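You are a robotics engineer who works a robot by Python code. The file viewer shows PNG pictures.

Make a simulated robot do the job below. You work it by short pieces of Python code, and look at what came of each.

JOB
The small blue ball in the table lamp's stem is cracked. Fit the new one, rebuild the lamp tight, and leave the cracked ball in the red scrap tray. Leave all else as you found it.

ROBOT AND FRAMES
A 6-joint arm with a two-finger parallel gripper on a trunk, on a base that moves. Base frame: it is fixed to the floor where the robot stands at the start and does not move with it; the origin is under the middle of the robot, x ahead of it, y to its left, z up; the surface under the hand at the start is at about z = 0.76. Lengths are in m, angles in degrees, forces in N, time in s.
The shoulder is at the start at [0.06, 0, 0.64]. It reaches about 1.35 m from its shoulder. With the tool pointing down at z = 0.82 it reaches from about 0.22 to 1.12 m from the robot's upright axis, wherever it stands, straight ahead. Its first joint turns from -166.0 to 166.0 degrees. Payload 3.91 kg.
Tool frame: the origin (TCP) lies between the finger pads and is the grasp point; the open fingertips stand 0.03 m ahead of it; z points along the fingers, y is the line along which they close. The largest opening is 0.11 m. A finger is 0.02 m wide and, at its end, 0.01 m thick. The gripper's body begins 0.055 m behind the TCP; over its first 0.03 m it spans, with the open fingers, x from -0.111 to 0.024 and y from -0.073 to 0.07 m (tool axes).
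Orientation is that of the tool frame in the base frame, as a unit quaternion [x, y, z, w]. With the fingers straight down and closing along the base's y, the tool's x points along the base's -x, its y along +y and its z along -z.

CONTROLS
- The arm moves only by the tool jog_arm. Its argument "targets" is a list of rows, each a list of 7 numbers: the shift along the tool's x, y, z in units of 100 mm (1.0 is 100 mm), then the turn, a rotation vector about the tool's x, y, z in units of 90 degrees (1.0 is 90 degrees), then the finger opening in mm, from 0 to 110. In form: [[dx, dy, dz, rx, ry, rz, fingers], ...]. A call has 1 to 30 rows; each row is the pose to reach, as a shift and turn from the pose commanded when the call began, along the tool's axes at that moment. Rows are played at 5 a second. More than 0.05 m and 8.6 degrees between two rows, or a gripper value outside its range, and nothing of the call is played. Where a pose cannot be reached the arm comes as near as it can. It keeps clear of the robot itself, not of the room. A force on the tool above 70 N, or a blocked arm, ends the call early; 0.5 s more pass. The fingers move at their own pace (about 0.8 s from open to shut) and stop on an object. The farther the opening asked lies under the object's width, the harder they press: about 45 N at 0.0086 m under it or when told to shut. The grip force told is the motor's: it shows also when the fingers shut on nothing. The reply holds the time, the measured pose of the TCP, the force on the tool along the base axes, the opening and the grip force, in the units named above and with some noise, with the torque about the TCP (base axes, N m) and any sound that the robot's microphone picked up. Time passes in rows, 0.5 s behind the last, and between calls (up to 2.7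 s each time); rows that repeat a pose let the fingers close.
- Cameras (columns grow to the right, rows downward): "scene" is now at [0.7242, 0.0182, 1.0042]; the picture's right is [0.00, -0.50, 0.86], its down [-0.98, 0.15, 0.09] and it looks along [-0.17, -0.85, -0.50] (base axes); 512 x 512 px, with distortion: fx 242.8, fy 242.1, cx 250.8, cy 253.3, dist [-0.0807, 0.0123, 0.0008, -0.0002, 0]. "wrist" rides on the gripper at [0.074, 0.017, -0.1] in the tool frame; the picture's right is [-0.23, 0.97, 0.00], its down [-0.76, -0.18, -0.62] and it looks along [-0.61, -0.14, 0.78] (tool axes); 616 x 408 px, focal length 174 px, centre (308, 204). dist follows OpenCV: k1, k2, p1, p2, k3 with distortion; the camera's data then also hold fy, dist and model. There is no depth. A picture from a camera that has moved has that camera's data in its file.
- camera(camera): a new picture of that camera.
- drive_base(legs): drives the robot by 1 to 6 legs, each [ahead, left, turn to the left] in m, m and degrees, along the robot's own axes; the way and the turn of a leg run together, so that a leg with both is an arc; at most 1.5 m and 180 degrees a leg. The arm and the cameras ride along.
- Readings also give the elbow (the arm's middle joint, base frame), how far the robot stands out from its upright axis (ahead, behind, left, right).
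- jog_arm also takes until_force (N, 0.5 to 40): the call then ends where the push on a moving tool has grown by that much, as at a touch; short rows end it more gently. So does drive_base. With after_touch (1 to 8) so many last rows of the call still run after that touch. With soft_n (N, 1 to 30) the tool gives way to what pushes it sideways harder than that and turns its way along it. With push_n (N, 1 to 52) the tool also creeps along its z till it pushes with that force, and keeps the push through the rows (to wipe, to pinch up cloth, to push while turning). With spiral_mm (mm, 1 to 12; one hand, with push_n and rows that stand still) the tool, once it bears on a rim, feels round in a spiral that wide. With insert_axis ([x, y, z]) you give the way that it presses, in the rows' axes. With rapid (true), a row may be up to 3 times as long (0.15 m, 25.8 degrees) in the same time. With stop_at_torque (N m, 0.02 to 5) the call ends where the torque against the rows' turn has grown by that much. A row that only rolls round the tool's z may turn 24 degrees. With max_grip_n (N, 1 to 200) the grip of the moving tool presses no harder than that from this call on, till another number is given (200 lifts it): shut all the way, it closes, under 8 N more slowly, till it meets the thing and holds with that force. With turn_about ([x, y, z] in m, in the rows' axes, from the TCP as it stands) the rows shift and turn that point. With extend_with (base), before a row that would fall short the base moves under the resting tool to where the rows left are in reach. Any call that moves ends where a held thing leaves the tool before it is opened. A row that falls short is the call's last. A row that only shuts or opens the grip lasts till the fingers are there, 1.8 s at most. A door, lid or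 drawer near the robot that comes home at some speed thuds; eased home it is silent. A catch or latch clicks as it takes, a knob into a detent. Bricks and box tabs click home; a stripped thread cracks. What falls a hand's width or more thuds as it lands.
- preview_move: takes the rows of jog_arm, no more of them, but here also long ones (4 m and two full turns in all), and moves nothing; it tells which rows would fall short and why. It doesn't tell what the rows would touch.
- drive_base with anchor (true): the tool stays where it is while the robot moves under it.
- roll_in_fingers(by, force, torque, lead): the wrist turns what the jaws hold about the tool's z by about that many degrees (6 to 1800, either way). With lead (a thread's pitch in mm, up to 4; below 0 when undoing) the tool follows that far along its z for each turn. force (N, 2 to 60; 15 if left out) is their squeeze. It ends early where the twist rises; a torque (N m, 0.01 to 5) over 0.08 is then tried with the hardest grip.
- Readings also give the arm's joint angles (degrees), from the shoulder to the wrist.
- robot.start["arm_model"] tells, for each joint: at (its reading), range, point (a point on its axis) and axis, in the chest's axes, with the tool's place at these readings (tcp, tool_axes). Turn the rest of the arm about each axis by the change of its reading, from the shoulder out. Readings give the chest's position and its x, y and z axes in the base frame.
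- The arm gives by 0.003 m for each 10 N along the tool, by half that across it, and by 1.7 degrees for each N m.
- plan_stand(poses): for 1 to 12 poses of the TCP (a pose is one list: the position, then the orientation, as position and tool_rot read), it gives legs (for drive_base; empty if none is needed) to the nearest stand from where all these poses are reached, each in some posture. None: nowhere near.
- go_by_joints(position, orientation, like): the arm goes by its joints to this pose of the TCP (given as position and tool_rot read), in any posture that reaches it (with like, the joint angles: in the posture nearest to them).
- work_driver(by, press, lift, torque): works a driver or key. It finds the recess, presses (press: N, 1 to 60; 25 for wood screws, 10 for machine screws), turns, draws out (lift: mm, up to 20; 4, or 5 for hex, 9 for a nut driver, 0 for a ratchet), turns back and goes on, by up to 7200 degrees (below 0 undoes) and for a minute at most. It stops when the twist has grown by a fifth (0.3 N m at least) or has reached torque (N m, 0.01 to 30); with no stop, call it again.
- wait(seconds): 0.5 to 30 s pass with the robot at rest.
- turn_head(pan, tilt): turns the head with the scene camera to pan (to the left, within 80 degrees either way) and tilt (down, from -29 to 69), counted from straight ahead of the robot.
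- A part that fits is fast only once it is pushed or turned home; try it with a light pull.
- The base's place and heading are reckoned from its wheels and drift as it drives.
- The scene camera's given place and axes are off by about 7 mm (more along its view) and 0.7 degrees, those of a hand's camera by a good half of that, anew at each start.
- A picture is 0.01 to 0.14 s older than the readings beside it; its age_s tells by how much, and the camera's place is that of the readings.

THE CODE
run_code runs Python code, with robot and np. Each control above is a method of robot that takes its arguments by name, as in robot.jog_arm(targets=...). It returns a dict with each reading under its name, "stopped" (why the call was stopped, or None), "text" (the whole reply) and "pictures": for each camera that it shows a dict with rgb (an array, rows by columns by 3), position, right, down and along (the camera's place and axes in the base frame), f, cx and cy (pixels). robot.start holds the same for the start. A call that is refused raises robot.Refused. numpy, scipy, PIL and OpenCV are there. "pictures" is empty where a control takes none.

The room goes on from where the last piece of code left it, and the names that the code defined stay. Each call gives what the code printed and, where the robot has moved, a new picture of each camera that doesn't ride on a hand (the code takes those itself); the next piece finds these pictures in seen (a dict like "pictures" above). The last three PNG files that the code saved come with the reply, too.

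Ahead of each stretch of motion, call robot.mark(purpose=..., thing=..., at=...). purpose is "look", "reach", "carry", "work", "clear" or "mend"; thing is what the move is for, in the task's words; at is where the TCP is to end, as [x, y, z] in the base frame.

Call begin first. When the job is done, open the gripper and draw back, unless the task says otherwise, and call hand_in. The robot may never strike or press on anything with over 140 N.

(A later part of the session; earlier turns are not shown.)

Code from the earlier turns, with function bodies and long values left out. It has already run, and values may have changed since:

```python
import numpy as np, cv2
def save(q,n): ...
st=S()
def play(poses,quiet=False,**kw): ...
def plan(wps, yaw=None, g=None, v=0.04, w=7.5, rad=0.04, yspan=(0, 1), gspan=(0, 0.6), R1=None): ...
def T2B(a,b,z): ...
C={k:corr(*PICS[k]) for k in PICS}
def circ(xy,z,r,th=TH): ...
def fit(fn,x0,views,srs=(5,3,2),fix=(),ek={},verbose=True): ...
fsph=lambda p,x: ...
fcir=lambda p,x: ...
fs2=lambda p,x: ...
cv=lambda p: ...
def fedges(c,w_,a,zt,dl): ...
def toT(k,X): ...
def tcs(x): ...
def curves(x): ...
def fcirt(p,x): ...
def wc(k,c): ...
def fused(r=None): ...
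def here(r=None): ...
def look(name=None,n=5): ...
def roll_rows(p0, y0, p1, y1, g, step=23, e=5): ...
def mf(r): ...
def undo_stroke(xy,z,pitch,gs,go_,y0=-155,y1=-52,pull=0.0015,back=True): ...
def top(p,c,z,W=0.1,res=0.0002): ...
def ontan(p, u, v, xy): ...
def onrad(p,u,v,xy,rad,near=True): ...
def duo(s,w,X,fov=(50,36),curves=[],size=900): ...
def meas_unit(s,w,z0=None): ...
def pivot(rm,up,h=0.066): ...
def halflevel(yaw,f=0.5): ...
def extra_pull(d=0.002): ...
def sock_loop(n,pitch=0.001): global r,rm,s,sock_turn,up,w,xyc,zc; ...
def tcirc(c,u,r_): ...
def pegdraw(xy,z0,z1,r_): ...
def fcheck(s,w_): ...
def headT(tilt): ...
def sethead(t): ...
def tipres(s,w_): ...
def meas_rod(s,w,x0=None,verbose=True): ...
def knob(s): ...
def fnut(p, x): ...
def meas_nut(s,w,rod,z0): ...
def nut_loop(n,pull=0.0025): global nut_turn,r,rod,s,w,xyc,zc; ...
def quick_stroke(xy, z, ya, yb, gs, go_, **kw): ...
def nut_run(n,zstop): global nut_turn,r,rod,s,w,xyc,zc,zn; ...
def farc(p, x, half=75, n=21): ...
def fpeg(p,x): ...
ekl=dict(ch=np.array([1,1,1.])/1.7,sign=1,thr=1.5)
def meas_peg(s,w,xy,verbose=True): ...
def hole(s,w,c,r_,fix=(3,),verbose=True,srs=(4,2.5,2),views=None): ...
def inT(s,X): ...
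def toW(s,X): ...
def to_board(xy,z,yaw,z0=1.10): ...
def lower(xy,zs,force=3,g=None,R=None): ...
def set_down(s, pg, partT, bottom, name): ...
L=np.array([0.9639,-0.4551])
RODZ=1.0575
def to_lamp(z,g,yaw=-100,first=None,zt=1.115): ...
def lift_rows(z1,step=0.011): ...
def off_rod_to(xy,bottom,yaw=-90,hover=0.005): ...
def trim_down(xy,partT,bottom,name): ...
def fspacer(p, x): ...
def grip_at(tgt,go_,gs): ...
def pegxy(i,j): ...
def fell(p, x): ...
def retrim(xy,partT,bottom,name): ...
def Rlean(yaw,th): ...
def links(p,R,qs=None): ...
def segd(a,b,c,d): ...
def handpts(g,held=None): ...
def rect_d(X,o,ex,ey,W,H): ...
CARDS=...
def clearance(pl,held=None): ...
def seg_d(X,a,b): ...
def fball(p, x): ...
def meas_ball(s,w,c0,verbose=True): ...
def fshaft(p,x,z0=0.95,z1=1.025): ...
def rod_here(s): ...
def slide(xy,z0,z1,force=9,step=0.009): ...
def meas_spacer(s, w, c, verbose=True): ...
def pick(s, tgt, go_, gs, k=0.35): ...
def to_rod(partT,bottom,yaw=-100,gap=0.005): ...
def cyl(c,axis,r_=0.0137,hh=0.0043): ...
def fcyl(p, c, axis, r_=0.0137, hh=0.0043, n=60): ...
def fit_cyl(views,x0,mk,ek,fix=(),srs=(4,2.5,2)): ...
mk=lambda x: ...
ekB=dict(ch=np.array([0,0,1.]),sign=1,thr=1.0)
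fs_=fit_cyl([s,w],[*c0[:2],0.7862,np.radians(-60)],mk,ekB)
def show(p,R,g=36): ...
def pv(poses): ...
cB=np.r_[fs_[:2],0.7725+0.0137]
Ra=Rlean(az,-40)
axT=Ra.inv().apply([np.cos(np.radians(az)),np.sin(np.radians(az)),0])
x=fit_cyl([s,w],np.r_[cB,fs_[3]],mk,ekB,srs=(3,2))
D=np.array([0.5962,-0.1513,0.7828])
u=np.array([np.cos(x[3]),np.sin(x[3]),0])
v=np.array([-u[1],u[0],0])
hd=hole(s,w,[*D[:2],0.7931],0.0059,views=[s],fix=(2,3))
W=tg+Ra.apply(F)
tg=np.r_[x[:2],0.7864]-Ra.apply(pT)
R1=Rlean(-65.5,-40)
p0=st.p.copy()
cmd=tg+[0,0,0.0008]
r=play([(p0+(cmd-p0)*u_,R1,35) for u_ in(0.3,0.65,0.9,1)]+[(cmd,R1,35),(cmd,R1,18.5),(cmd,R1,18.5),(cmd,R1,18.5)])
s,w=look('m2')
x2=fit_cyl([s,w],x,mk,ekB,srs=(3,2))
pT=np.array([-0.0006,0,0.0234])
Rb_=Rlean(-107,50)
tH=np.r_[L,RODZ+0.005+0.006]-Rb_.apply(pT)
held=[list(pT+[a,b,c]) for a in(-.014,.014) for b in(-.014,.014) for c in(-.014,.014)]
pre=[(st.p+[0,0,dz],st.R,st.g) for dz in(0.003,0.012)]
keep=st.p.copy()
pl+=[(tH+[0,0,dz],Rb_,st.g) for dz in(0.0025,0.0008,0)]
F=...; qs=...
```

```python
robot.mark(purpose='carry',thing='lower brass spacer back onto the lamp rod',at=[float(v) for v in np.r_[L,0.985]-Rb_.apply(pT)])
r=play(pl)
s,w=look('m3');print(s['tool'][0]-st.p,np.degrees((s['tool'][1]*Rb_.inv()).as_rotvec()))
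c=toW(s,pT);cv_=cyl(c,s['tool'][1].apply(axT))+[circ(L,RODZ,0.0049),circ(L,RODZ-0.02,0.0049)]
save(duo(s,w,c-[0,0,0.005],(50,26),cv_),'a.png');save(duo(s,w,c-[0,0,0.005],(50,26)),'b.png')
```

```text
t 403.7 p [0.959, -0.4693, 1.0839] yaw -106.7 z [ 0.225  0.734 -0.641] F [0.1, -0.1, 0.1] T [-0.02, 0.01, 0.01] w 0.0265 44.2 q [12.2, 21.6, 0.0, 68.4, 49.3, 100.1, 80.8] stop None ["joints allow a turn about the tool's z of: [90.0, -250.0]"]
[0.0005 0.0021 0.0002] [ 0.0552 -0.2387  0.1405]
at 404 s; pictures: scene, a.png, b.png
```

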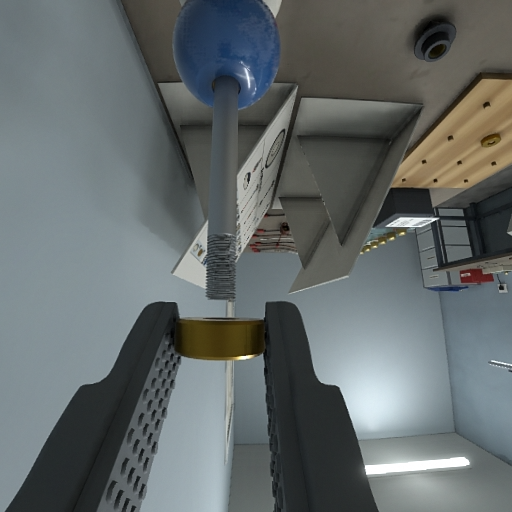

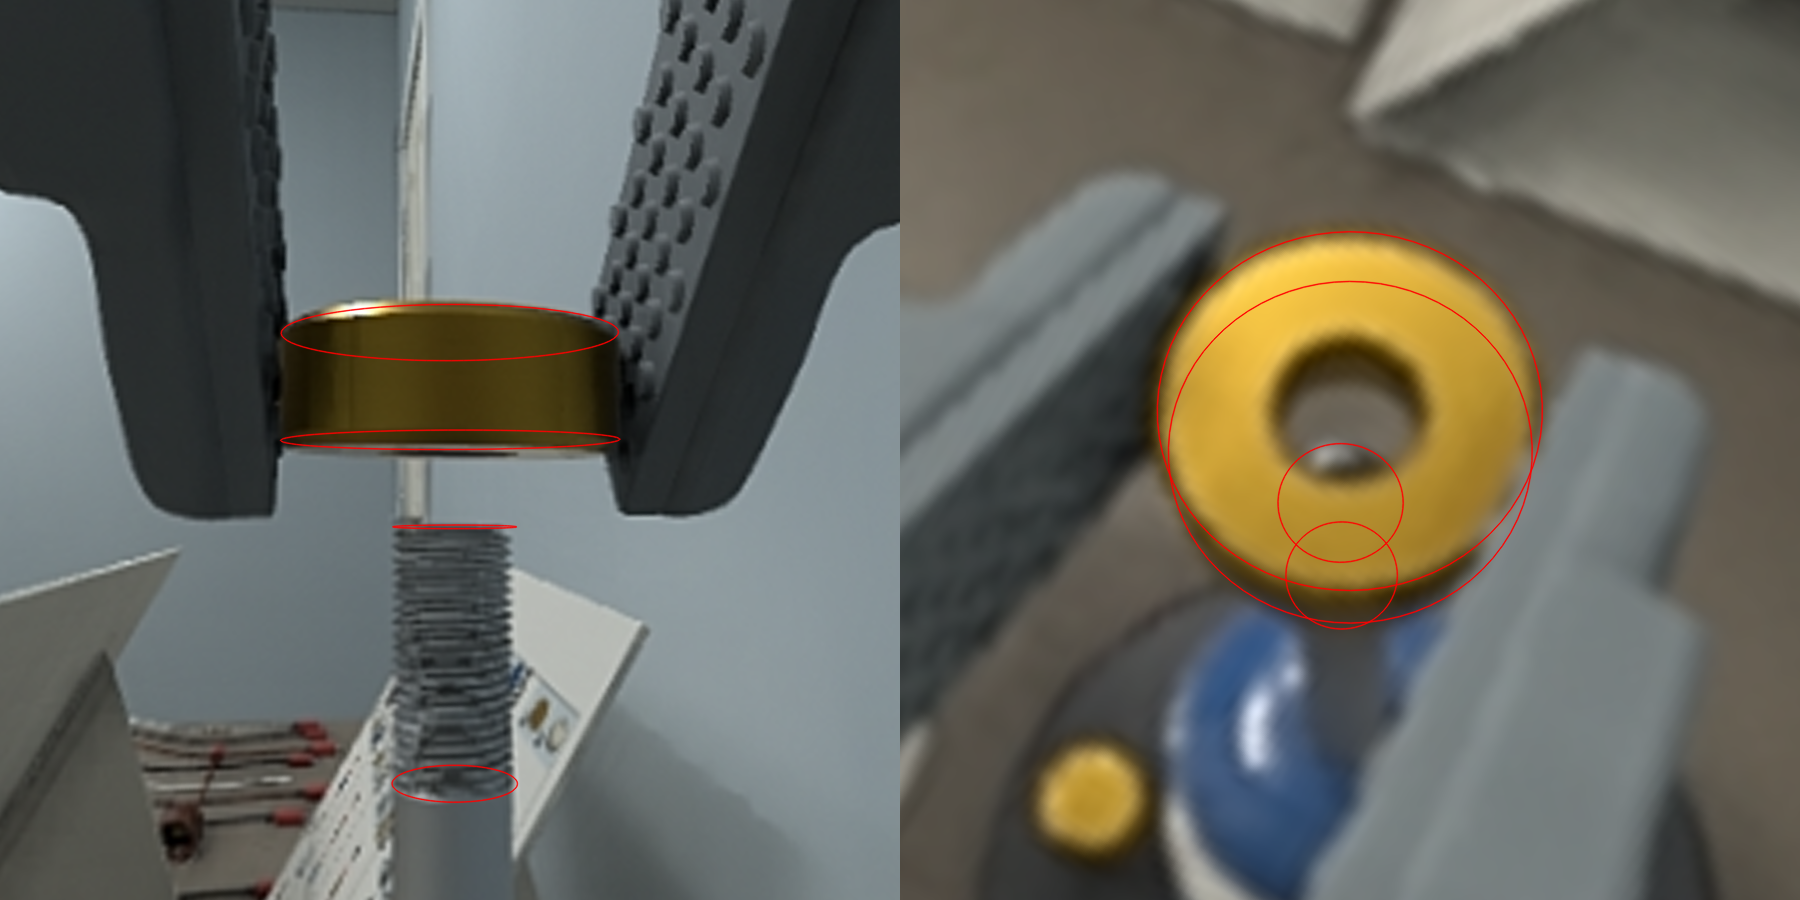

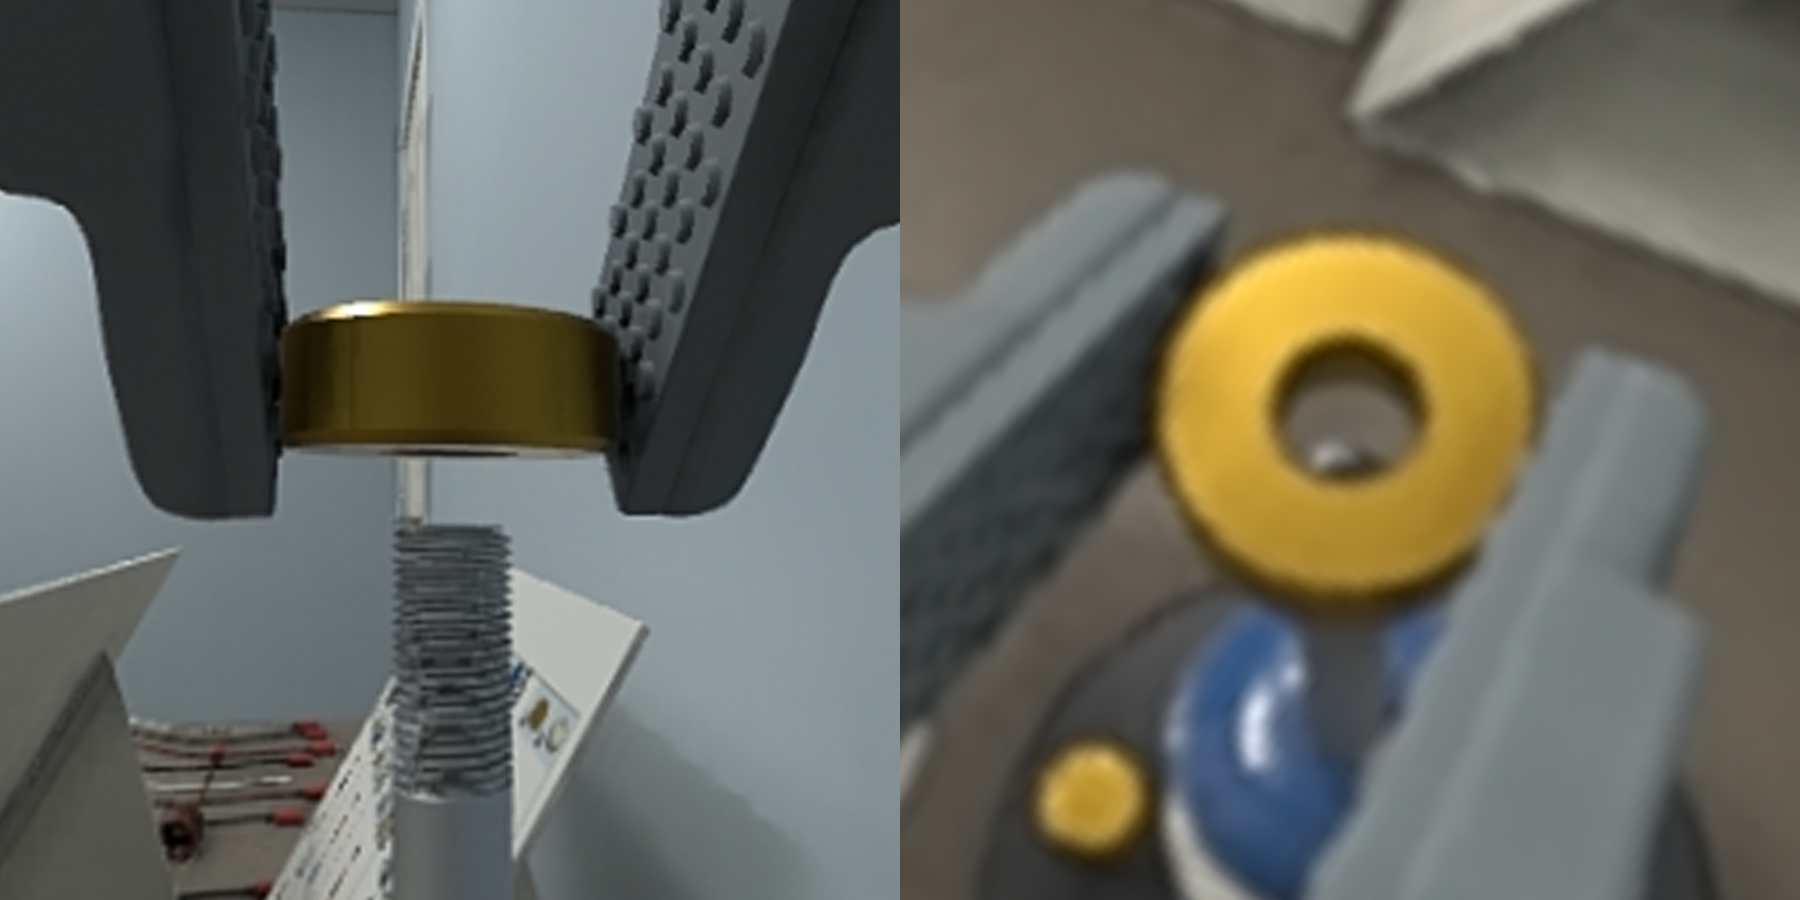

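```python
hb=fit(fcir,[*c[:2],c[2]+0.005,0.0057],[w],srs=(3,2),fix=(2,),ek=ekl)
ro=fit(fcir,[*c[:2],c[2]+0.0045,0.0135],[w],srs=(3,2),fix=(2,),ek=dict(ch=np.array([1,0.5,-1.]),sign=-1))
rh=rod_here(s);print('rod',rh,'L',L,'c',c)
hb_=fit(fsph,[*L,0.9534,0.0226],[s],srs=(4,2),fix=(2,3))
vv=L-s['position'][:2];vv/=np.linalg.norm(vv);uu=np.array([-vv[1],vv[0]])
for nm,X in(('bore',hb),('rim',ro),('c',c),('rod',rh),('ball',hb_)): print(nm,'along %.2f across %.2f'%(1e3*(X[:2]-L)@vv,1e3*(X[:2]-L)@uu))
save(duo(s,w,c-[0,0,0.005],(50,16),[circ(hb[:2],hb[2],hb[3]),circ(rh,RODZ,0.0047),circ(rh,RODZ,0.0032),circ(rh,RODZ-0.03,0.0049)]),'a.png')
```

```text
[ 0.9644 -0.4537  1.0737  0.0057] n [73] med px 0.16
[ 0.9642 -0.4533  1.0732  0.0133] n [73] med px 0.19
rod [ 0.9637 -0.455 ] L [ 0.9639 -0.4551] c [ 0.9644 -0.453   1.0687]
[ 0.965  -0.4536  0.9534  0.0226] n [51] med px 0.52
bore along 1.49 across 0.14
rim along 1.79 across 0.44
c along 2.17 across 0.38
rod along 0.00 across 0.18
ball along 1.84 across -0.44
at 404 s; pictures: a.png
```

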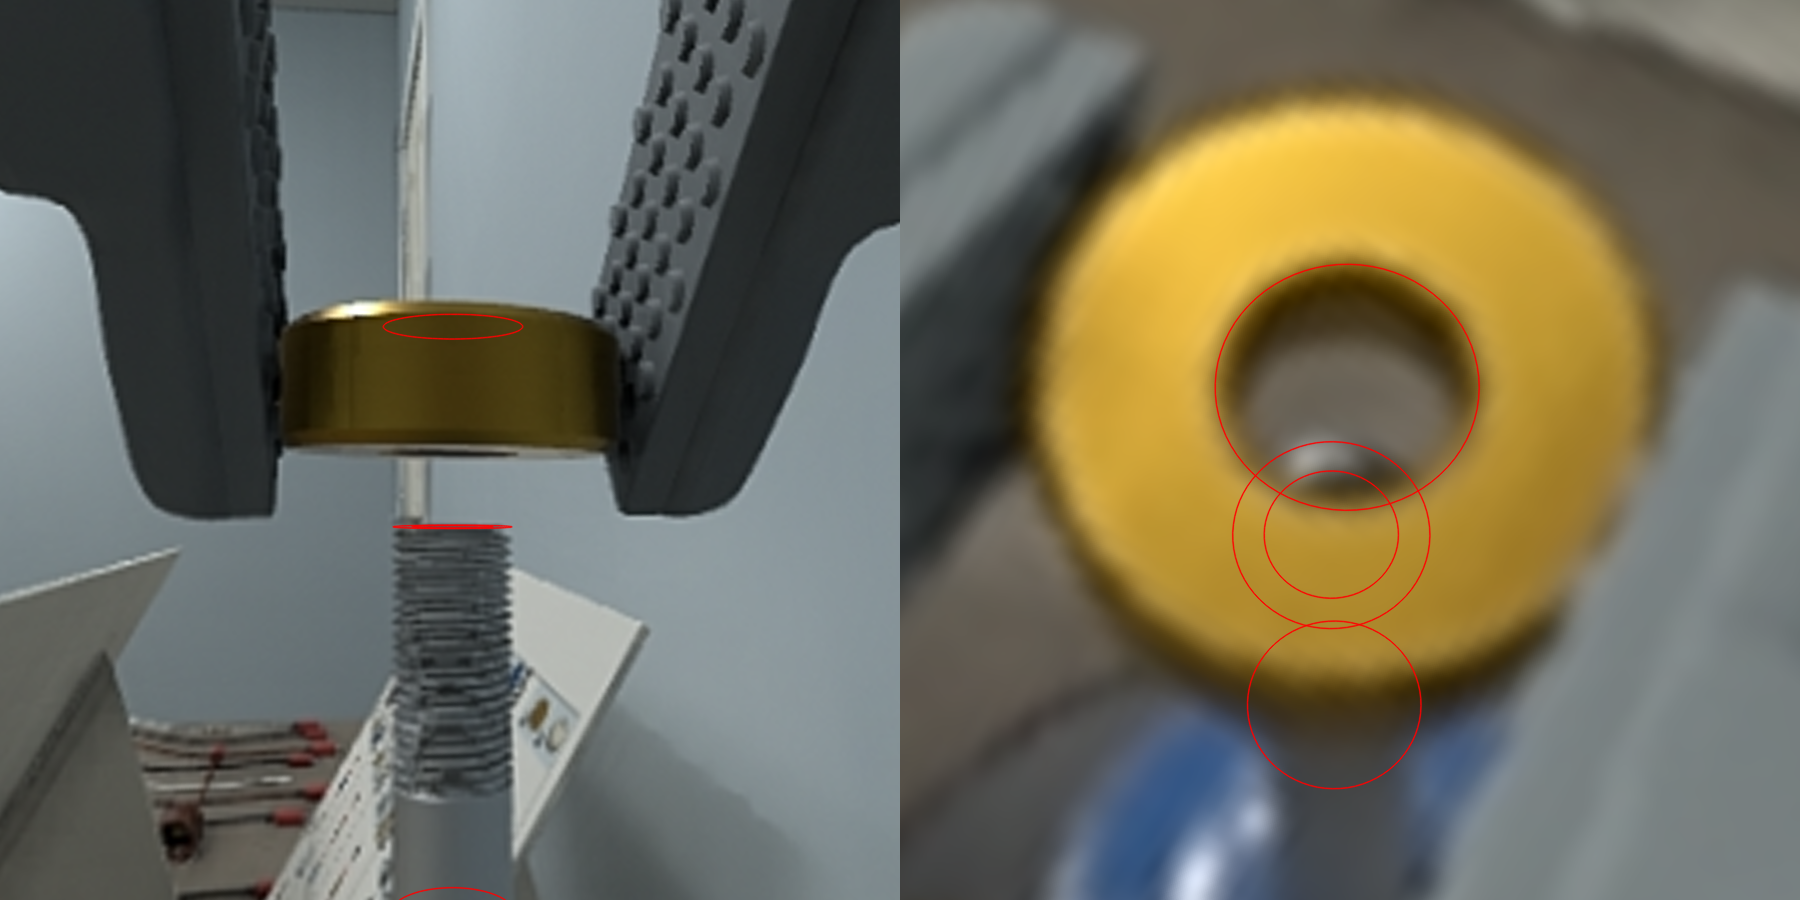

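```python
xy=st.p[:2]-vv*0.0008
z0=st.p[2]
zs=[z0-0.001,z0-0.003,z0-0.005,z0-0.0075,z0-0.011,z0-0.016]+list(np.linspace(z0-0.016,1.006,8)[1:])+[1.003,1.001,1.0003]
r=lower(xy,zs,force=7)
s,w=look('m4');print(s['tool'][0]-st.p)
c=toW(s,pT);print(c,c[:2]-L)
save(duo(s,w,c-[0,0,0.005],(60,36)),'b.png')
```

```text
t 405.5 p [0.9584, -0.4712, 1.0773] yaw -106.5 z [ 0.224  0.734 -0.642] F [0.8, 0.0, -1.2] T [0.02, 0.02, 0.01] w 0.0265 44.7 q [12.3, 21.6, 0.0, 69.1, 49.2, 99.7, 80.2] stop stopped in row 7: the force on the tool changed by as much as was asked; the commanded pose now lies on the row's line, as far along as the tool got ["joints allow a turn about the tool's z of: [90.0, -250.0]", "stopped in row 7: the force on the tool changed by as much as was asked; the commanded pose now lies on the row's line, as far along as the tool got"]
[-0.0003 -0.0001  0.0004]
[ 0.9632 -0.4545  1.0622] [-0.0007  0.0006]
at 406 s; pictures: scene, b.png
```

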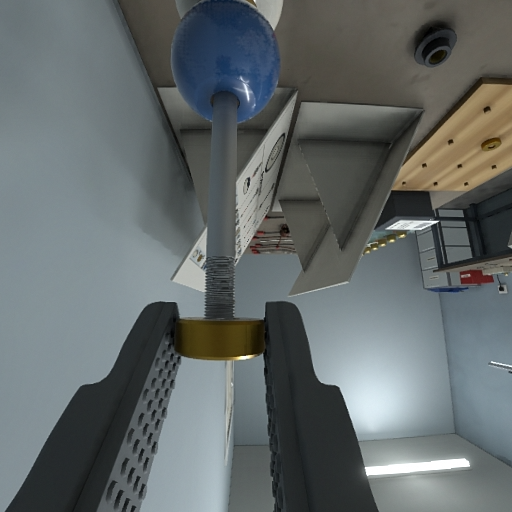

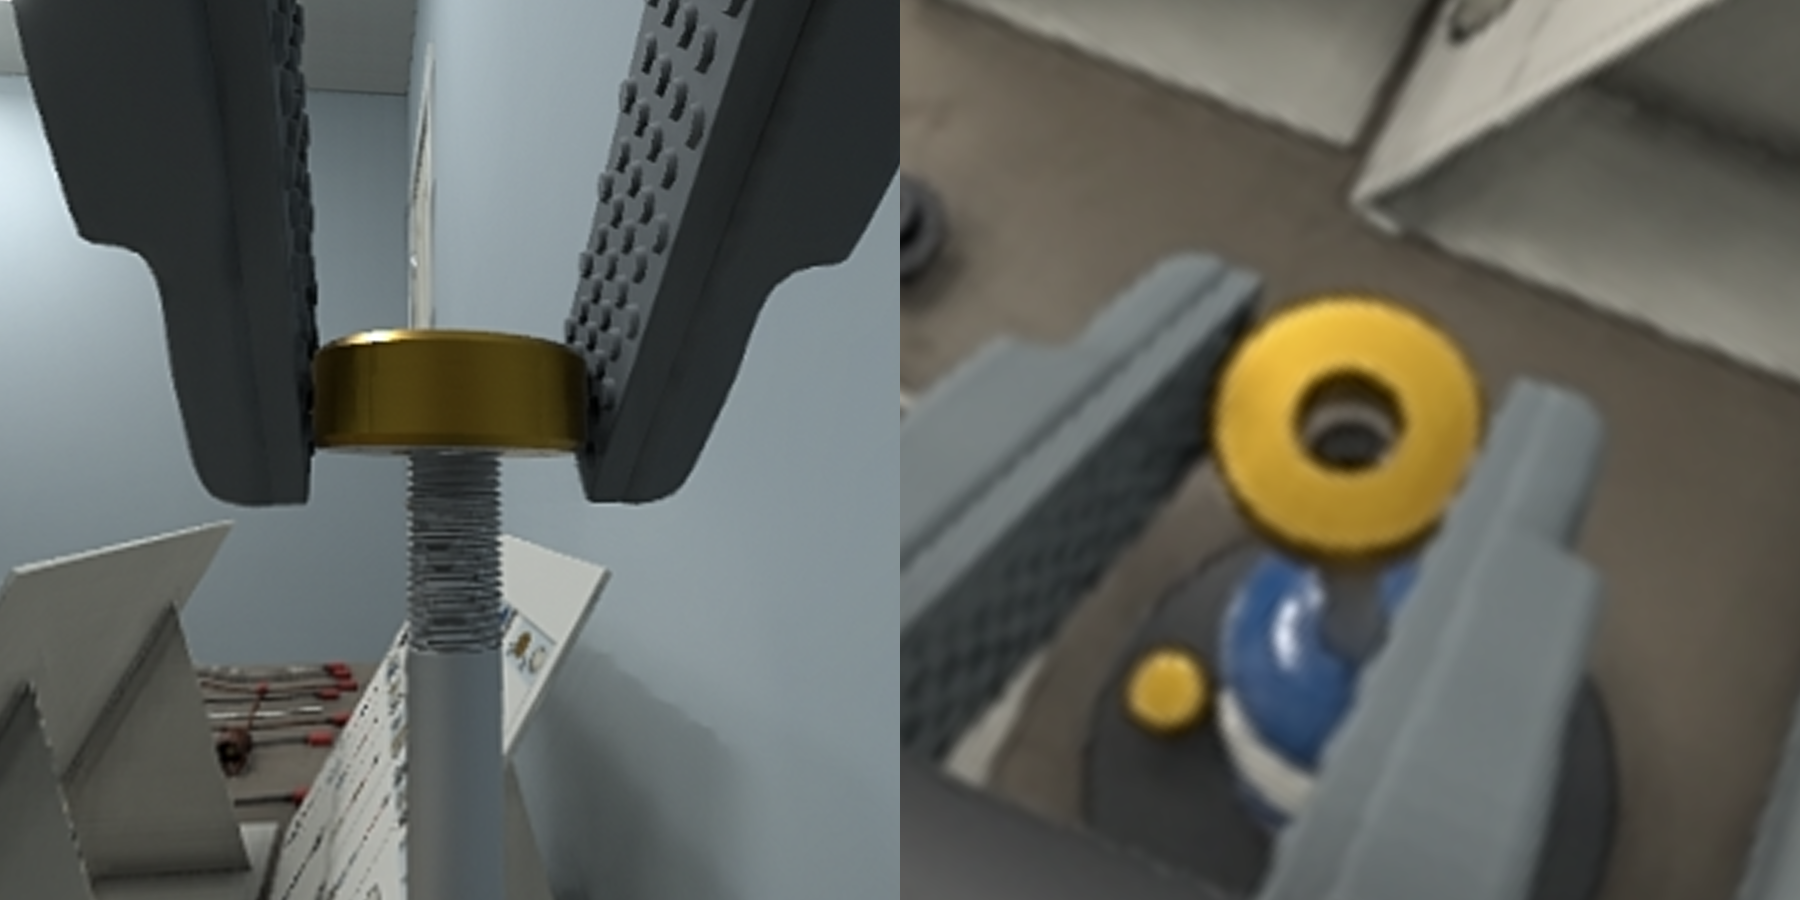

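```python
def rod_off(s,w,c):
    hb=fit(fcir,[*c[:2],c[2]+0.005,0.0057],[w],srs=(3,2),fix=(2,),ek=ekl,verbose=False)
    rh=rod_here(s)
    tip=fit(lambda p,y:circ(y[:2],RODZ,y[2],np.arctan2(vv[1],vv[0])+np.radians(np.linspace(-80,80,33))),[*rh,0.0032],[w],srs=(1.6,1.4),fix=(2,),ek=dict(ch=np.array([1,1,1.])/1.7,sign=1))
    for nm,X in(('bore',hb),('c',c),('rod',rh),('tip',tip)): print(nm,'along %.2f across %.2f'%(1e3*(X[:2]-L)@vv,1e3*(X[:2]-L)@uu))
    return hb,rh,tip
hb,rh,tip=rod_off(s,w,c)
cv_=[circ(hb[:2],hb[2],hb[3]),circ(tip[:2],RODZ,0.0032),circ(rh,RODZ-0.03,0.0049),circ(rh,RODZ-0.01,0.0049)]+cyl(c,[0,0,1])
save(duo(s,w,c-[0,0,0.002],(30,12),cv_),'a.png');save(duo(s,w,c-[0,0,0.002],(30,12)),'b.png')
```

```text
[ 0.9635 -0.4544  0.0032] n [33] med px 0.14
bore along -0.30 across 0.76
c along 0.28 across 0.89
rod along 0.00 across 0.43
tip along 0.48 across 0.62
at 406 s; pictures: a.png, b.png
```

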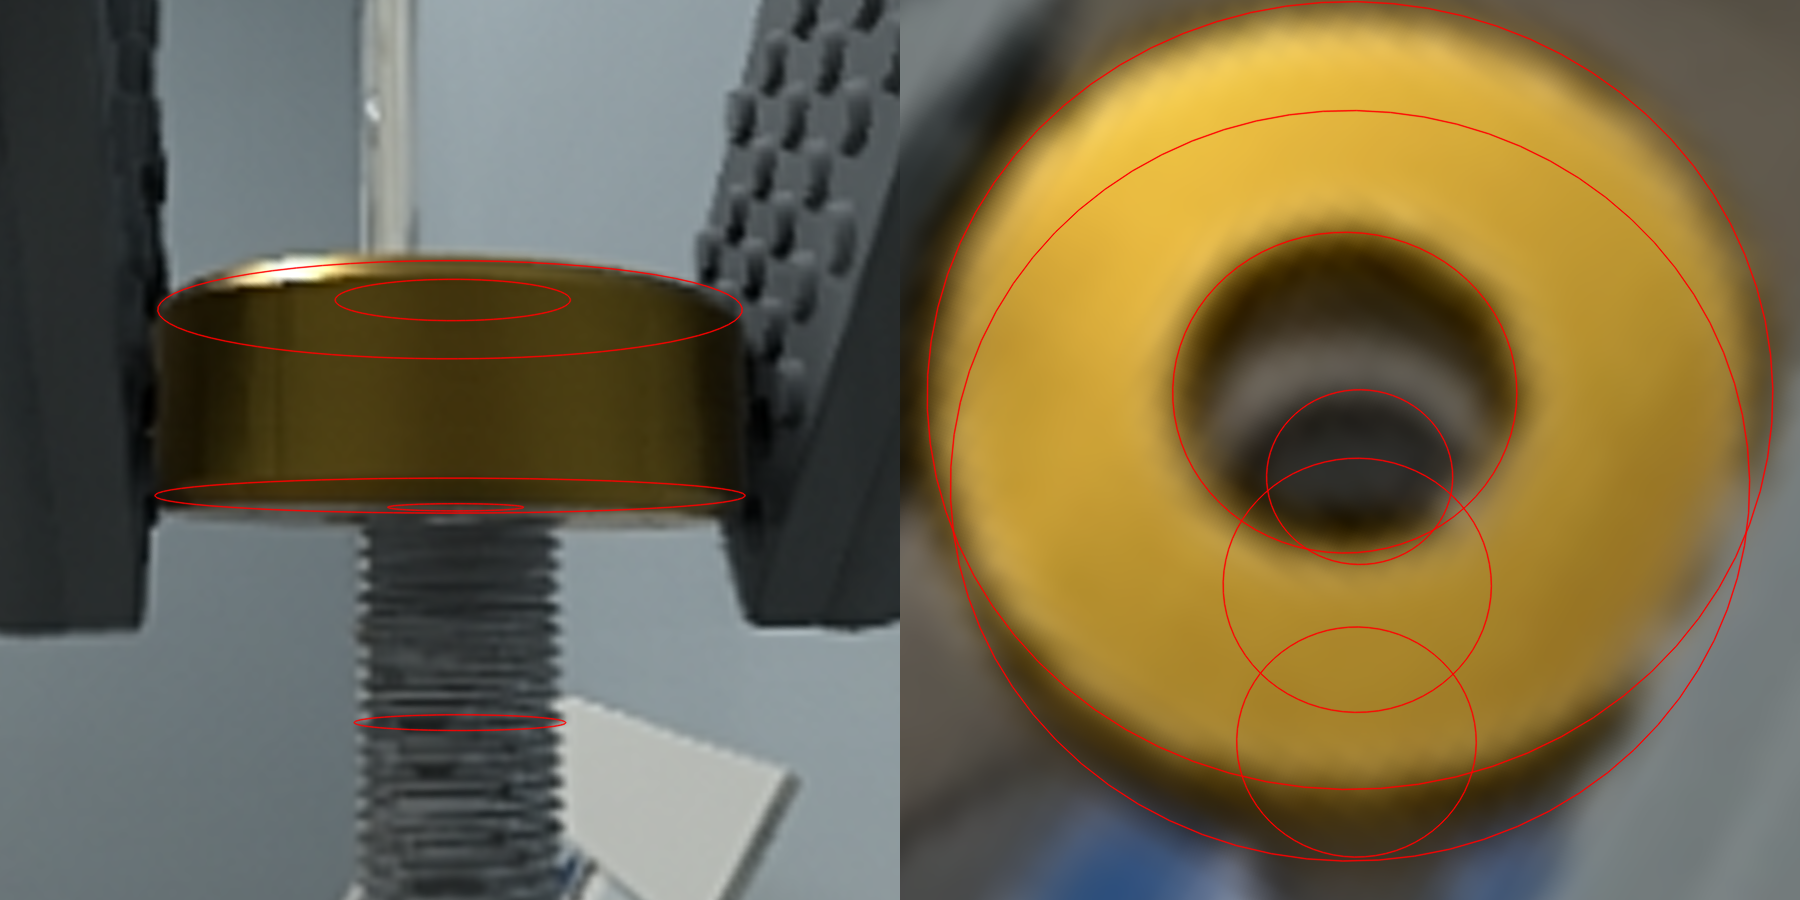

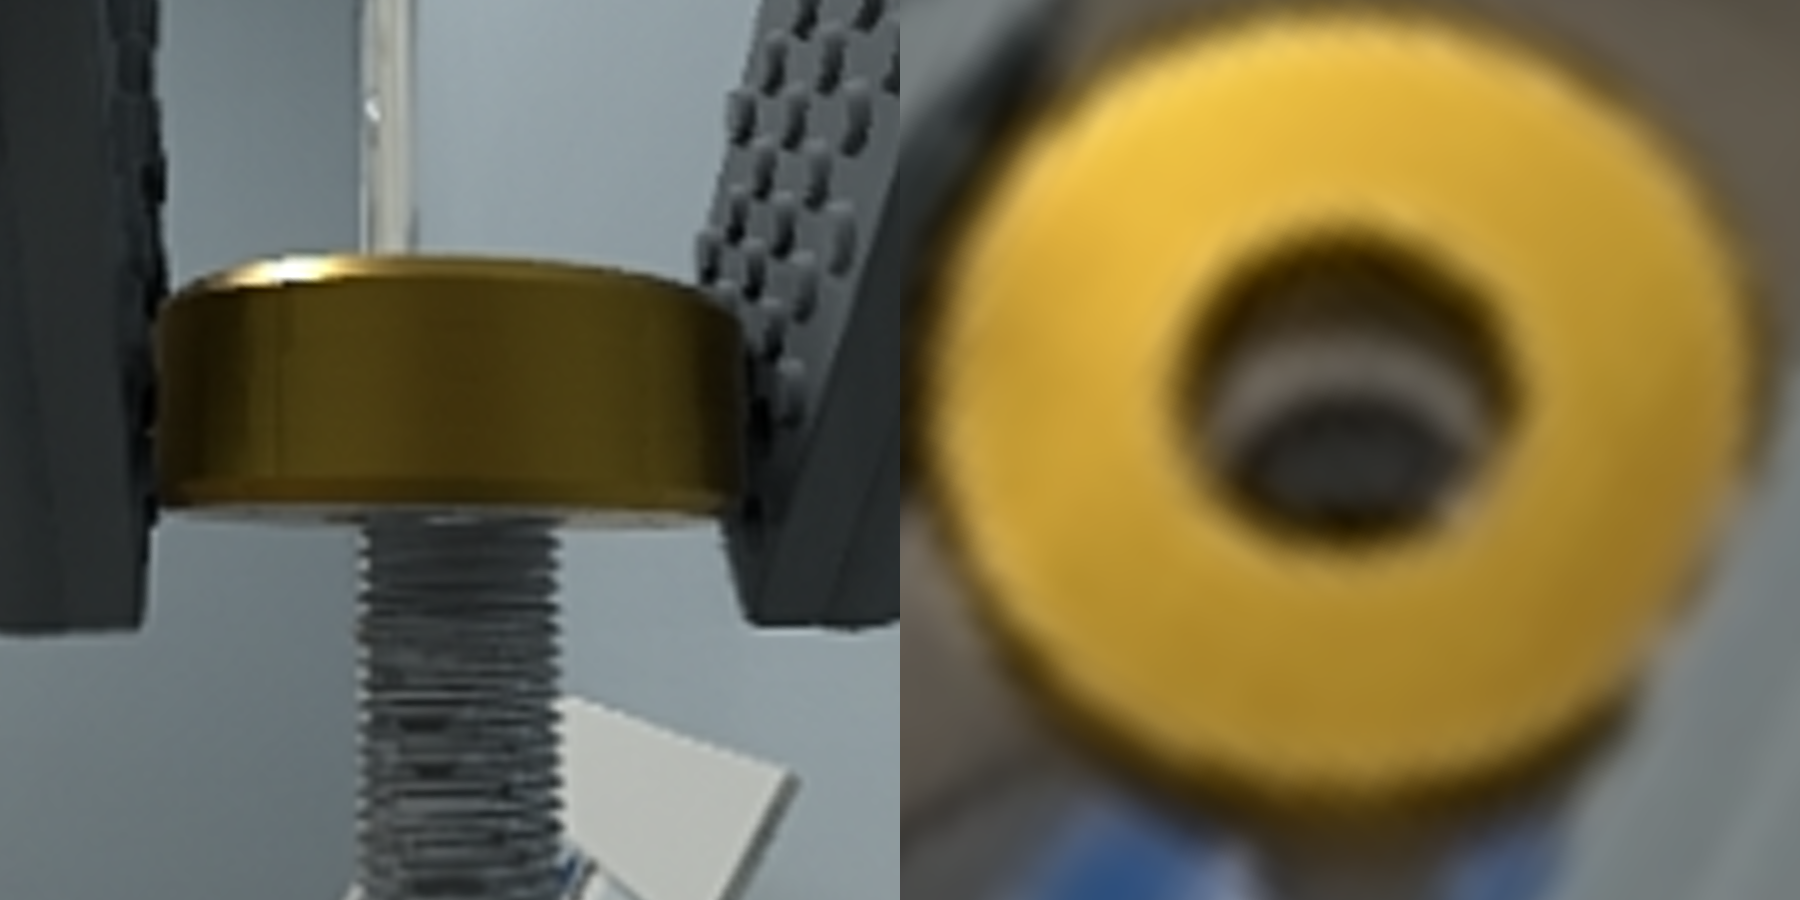

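```python
here();xy=st.p[:2]+vv*0.0007-uu*0.0004;z0=st.p[2]
zs=[z0+0.0005,z0+0.0002,z0-0.0015,z0-0.004,z0-0.008,z0-0.013]+list(np.linspace(z0-0.013,1.006,7)[1:])+[1.003,1.001,1.0003]
r=lower(xy,zs,force=8)
s,w=look('m5');print(s['tool'][0]-st.p)
c=toW(s,pT);print(c,c[:2]-L)
save(duo(s,w,c-[0,0,0.005],(60,36)),'b.png')
```

```text
t 408.0 p [0.9593, -0.4714, 1.0578] yaw -106.5 z [ 0.223  0.735 -0.64 ] F [-1.5, 0.5, 1.8] T [0.01, 0.03, 0.04] w 0.0265 44.6 q [12.3, 21.6, 0.0, 71.2, 49.0, 98.4, 78.7] stop stopped in row 8: the force on the tool changed by as much as was asked; the commanded pose now lies on the row's line, as far along as the tool got ["joints allow a turn about the tool's z of: [90.0, -250.0]", "stopped in row 8: the force on the tool changed by as much as was asked; the commanded pose now lies on the row's line, as far along as the tool got"]
[0.0002 0.0001 0.0006]
[ 0.9646 -0.4545  1.0429] [0.0007 0.0006]
at 408 s; pictures: scene, b.png
```

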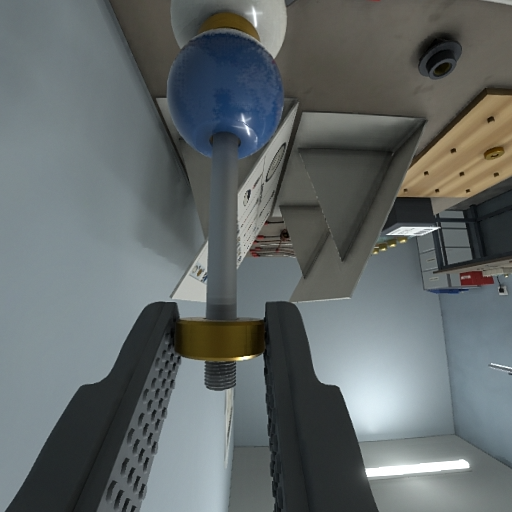

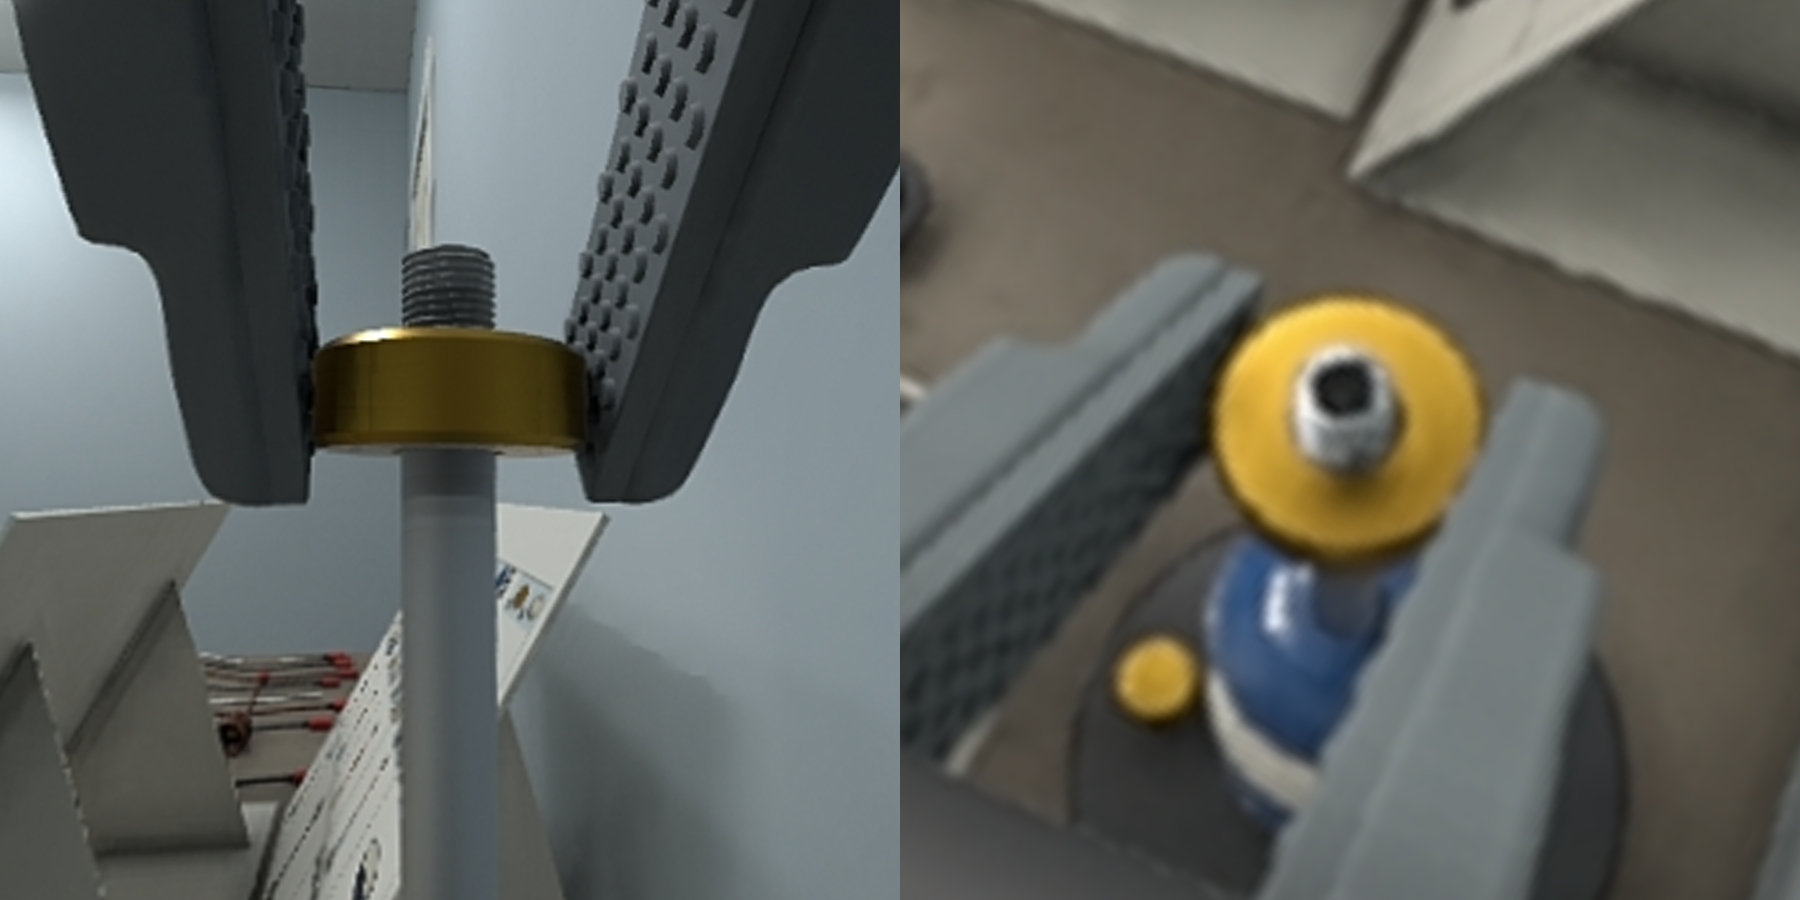

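```python
here();xy=st.p[:2]+[-0.0006,0.0001];z0=st.p[2]
zs=[z0+0.0005,z0+0.0002,z0-0.0015,z0-0.004,z0-0.008,z0-0.013]+list(np.linspace(z0-0.013,1.006,6)[1:])+[1.003,1.001,1.0003]
r=lower(xy,zs,force=8)
s,w=look('m6');print(s['tool'][0]-st.p)
c=toW(s,pT);print(c,c[:2]-L)
save(duo(s,w,c-[0,0,0.005],(60,36)),'b.png')
```

```text
t 409.6 p [0.9592, -0.4713, 1.0578] yaw -106.7 z [ 0.224  0.735 -0.64 ] F [-1.6, -0.5, 1.2] T [-0.01, 0.01, 0.0] w 0.0265 44.9 q [12.3, 21.6, 0.0, 71.2, 49.0, 98.3, 78.7] stop stopped in row 5: the force on the tool changed by as much as was asked; the commanded pose now lies on the row's line, as far along as the tool got ["joints allow a turn about the tool's z of: [90.0, -250.0]", "stopped in row 5: the force on the tool changed by as much as was asked; the commanded pose now lies on the row's line, as far along as the tool got"]
[0.0001 0.0001 0.0006]
[ 0.9645 -0.4544  1.0429] [0.0006 0.0007]
at 410 s; pictures: scene, b.png
```

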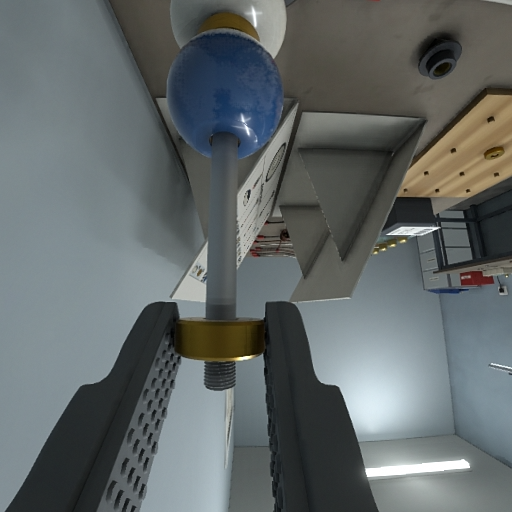

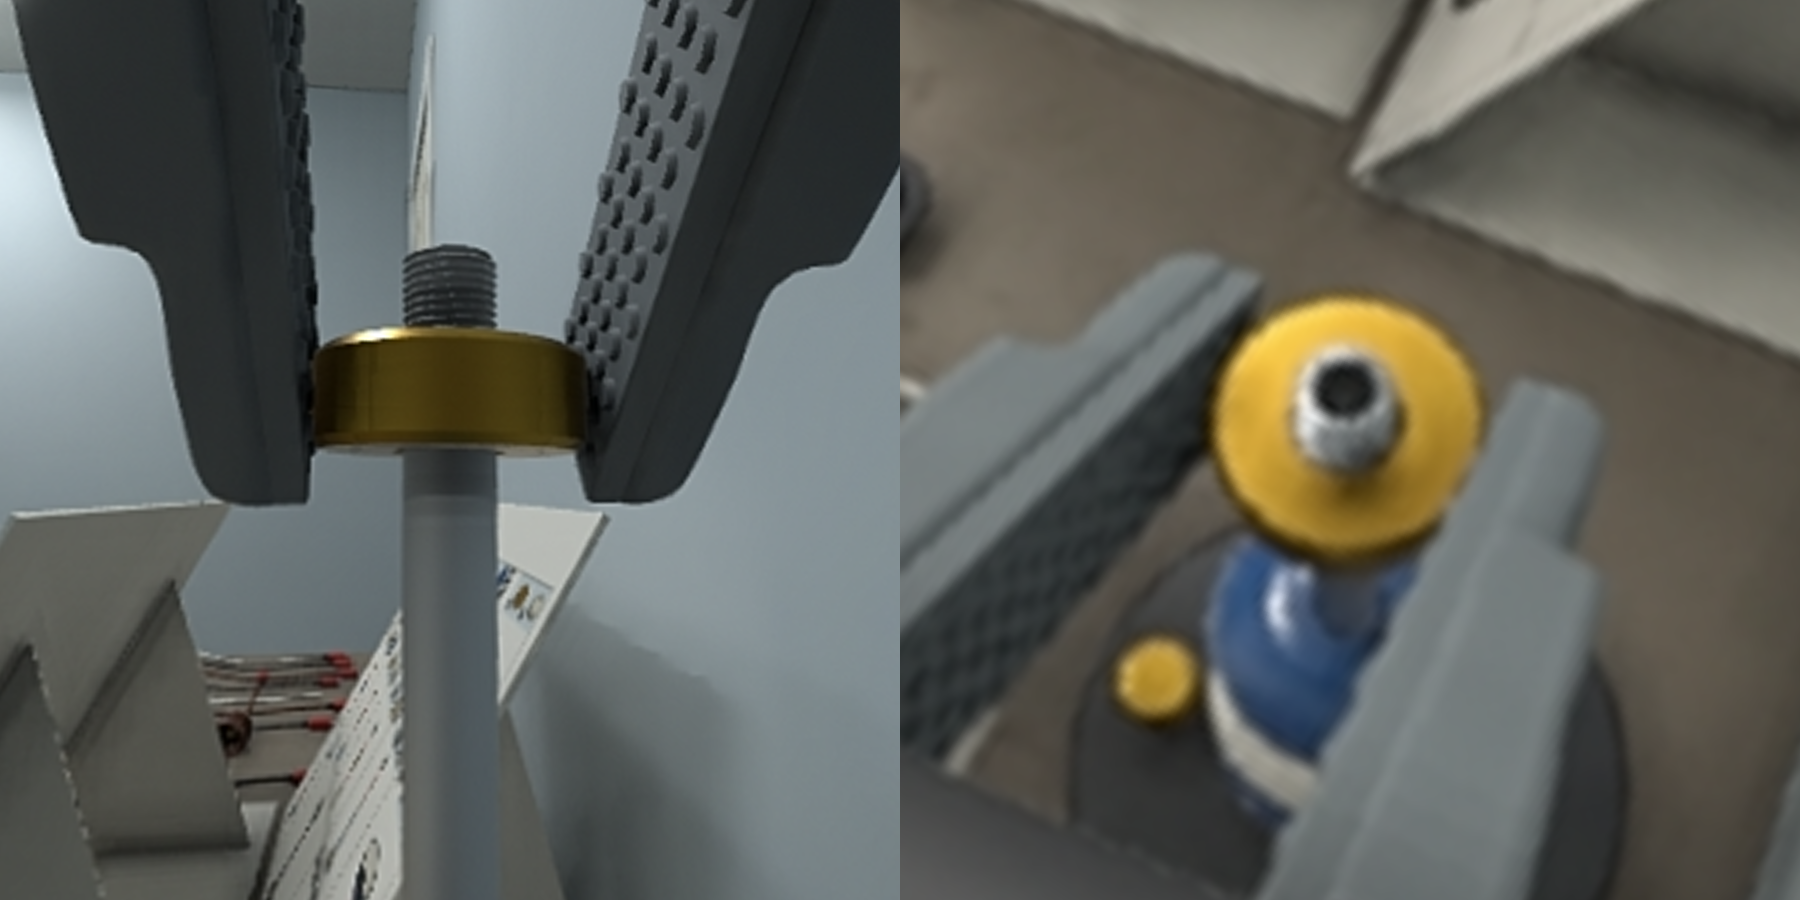

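```python
def off2(s,w,c):
    ro=fit(lambda p,y:circ(y[:2],c[2]+0.0045,y[2],np.arctan2(vv[1],vv[0])+np.radians(np.r_[np.linspace(-70,70,29),np.linspace(110,250,29)])),[*c[:2],0.0133],[w],srs=(2,2),ek=dict(ch=np.array([1,0.5,-1.]),sign=-1))
    tip=fit(fcir,[*L,RODZ,0.0032],[w],srs=(1.6,1.4),fix=(2,),ek=dict(ch=np.array([1,1,1.])/1.7,sign=1))
    for nm,X in(('rim',ro),('c',c),('tip',tip)): print(nm,'along %.2f across %.2f'%(1e3*(X[:2]-L)@vv,1e3*(X[:2]-L)@uu))
    return ro,tip
for k in('m5','m6'):
    s_,w_=C[k+'s'],C[k+'w'];ro,tip=off2(s_,w_,toW(s_,pT))
s_,w_=C['m4s'],C['m4w'];off2(s_,w_,toW(s_,pT))
r=robot.wait(seconds=1.0);print(mf(r),r['wrist_torque'],vv,uu)
cv_=[circ(ro[:2],c[2]+0.0045,ro[2]),circ(tip[:2],RODZ,tip[3]),circ(tip[:2],RODZ,0.0048)]
save(duo(s,w,c+[0,0,0.004],(36,12),cv_),'a.png');save(duo(s,w,c+[0,0,0.004],(36,12)),'b.png')
```

```text
[ 0.9644 -0.4549  0.0133] n [58] med px 0.02
[ 0.9641 -0.4557  1.0575  0.0029] n [73] med px 0.10
rim along 0.42 across -0.36
c along 0.83 across -0.39
tip along -0.49 across -0.40
[ 0.9643 -0.4548  0.0133] n [58] med px 0.04
[ 0.9641 -0.4557  1.0575  0.0029] n [73] med px 0.09
rim along 0.43 across -0.24
c along 0.84 across -0.27
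tip along -0.43 across -0.41
[ 0.9631 -0.4549  0.0133] n [58] med px 0.06
[ 0.9632 -0.4543  1.0575  0.0033] n [73] med px 0.29
rim along -0.12 across 0.87
c along 0.28 across 0.89
tip along 0.42 across 0.98
[ 1.55 -2.83  1.73] [-0.05, -0.04, -0.04] [0.3984 0.9172] [-0.9172  0.3984]
at 411 s; pictures: scene, a.png, b.png
```

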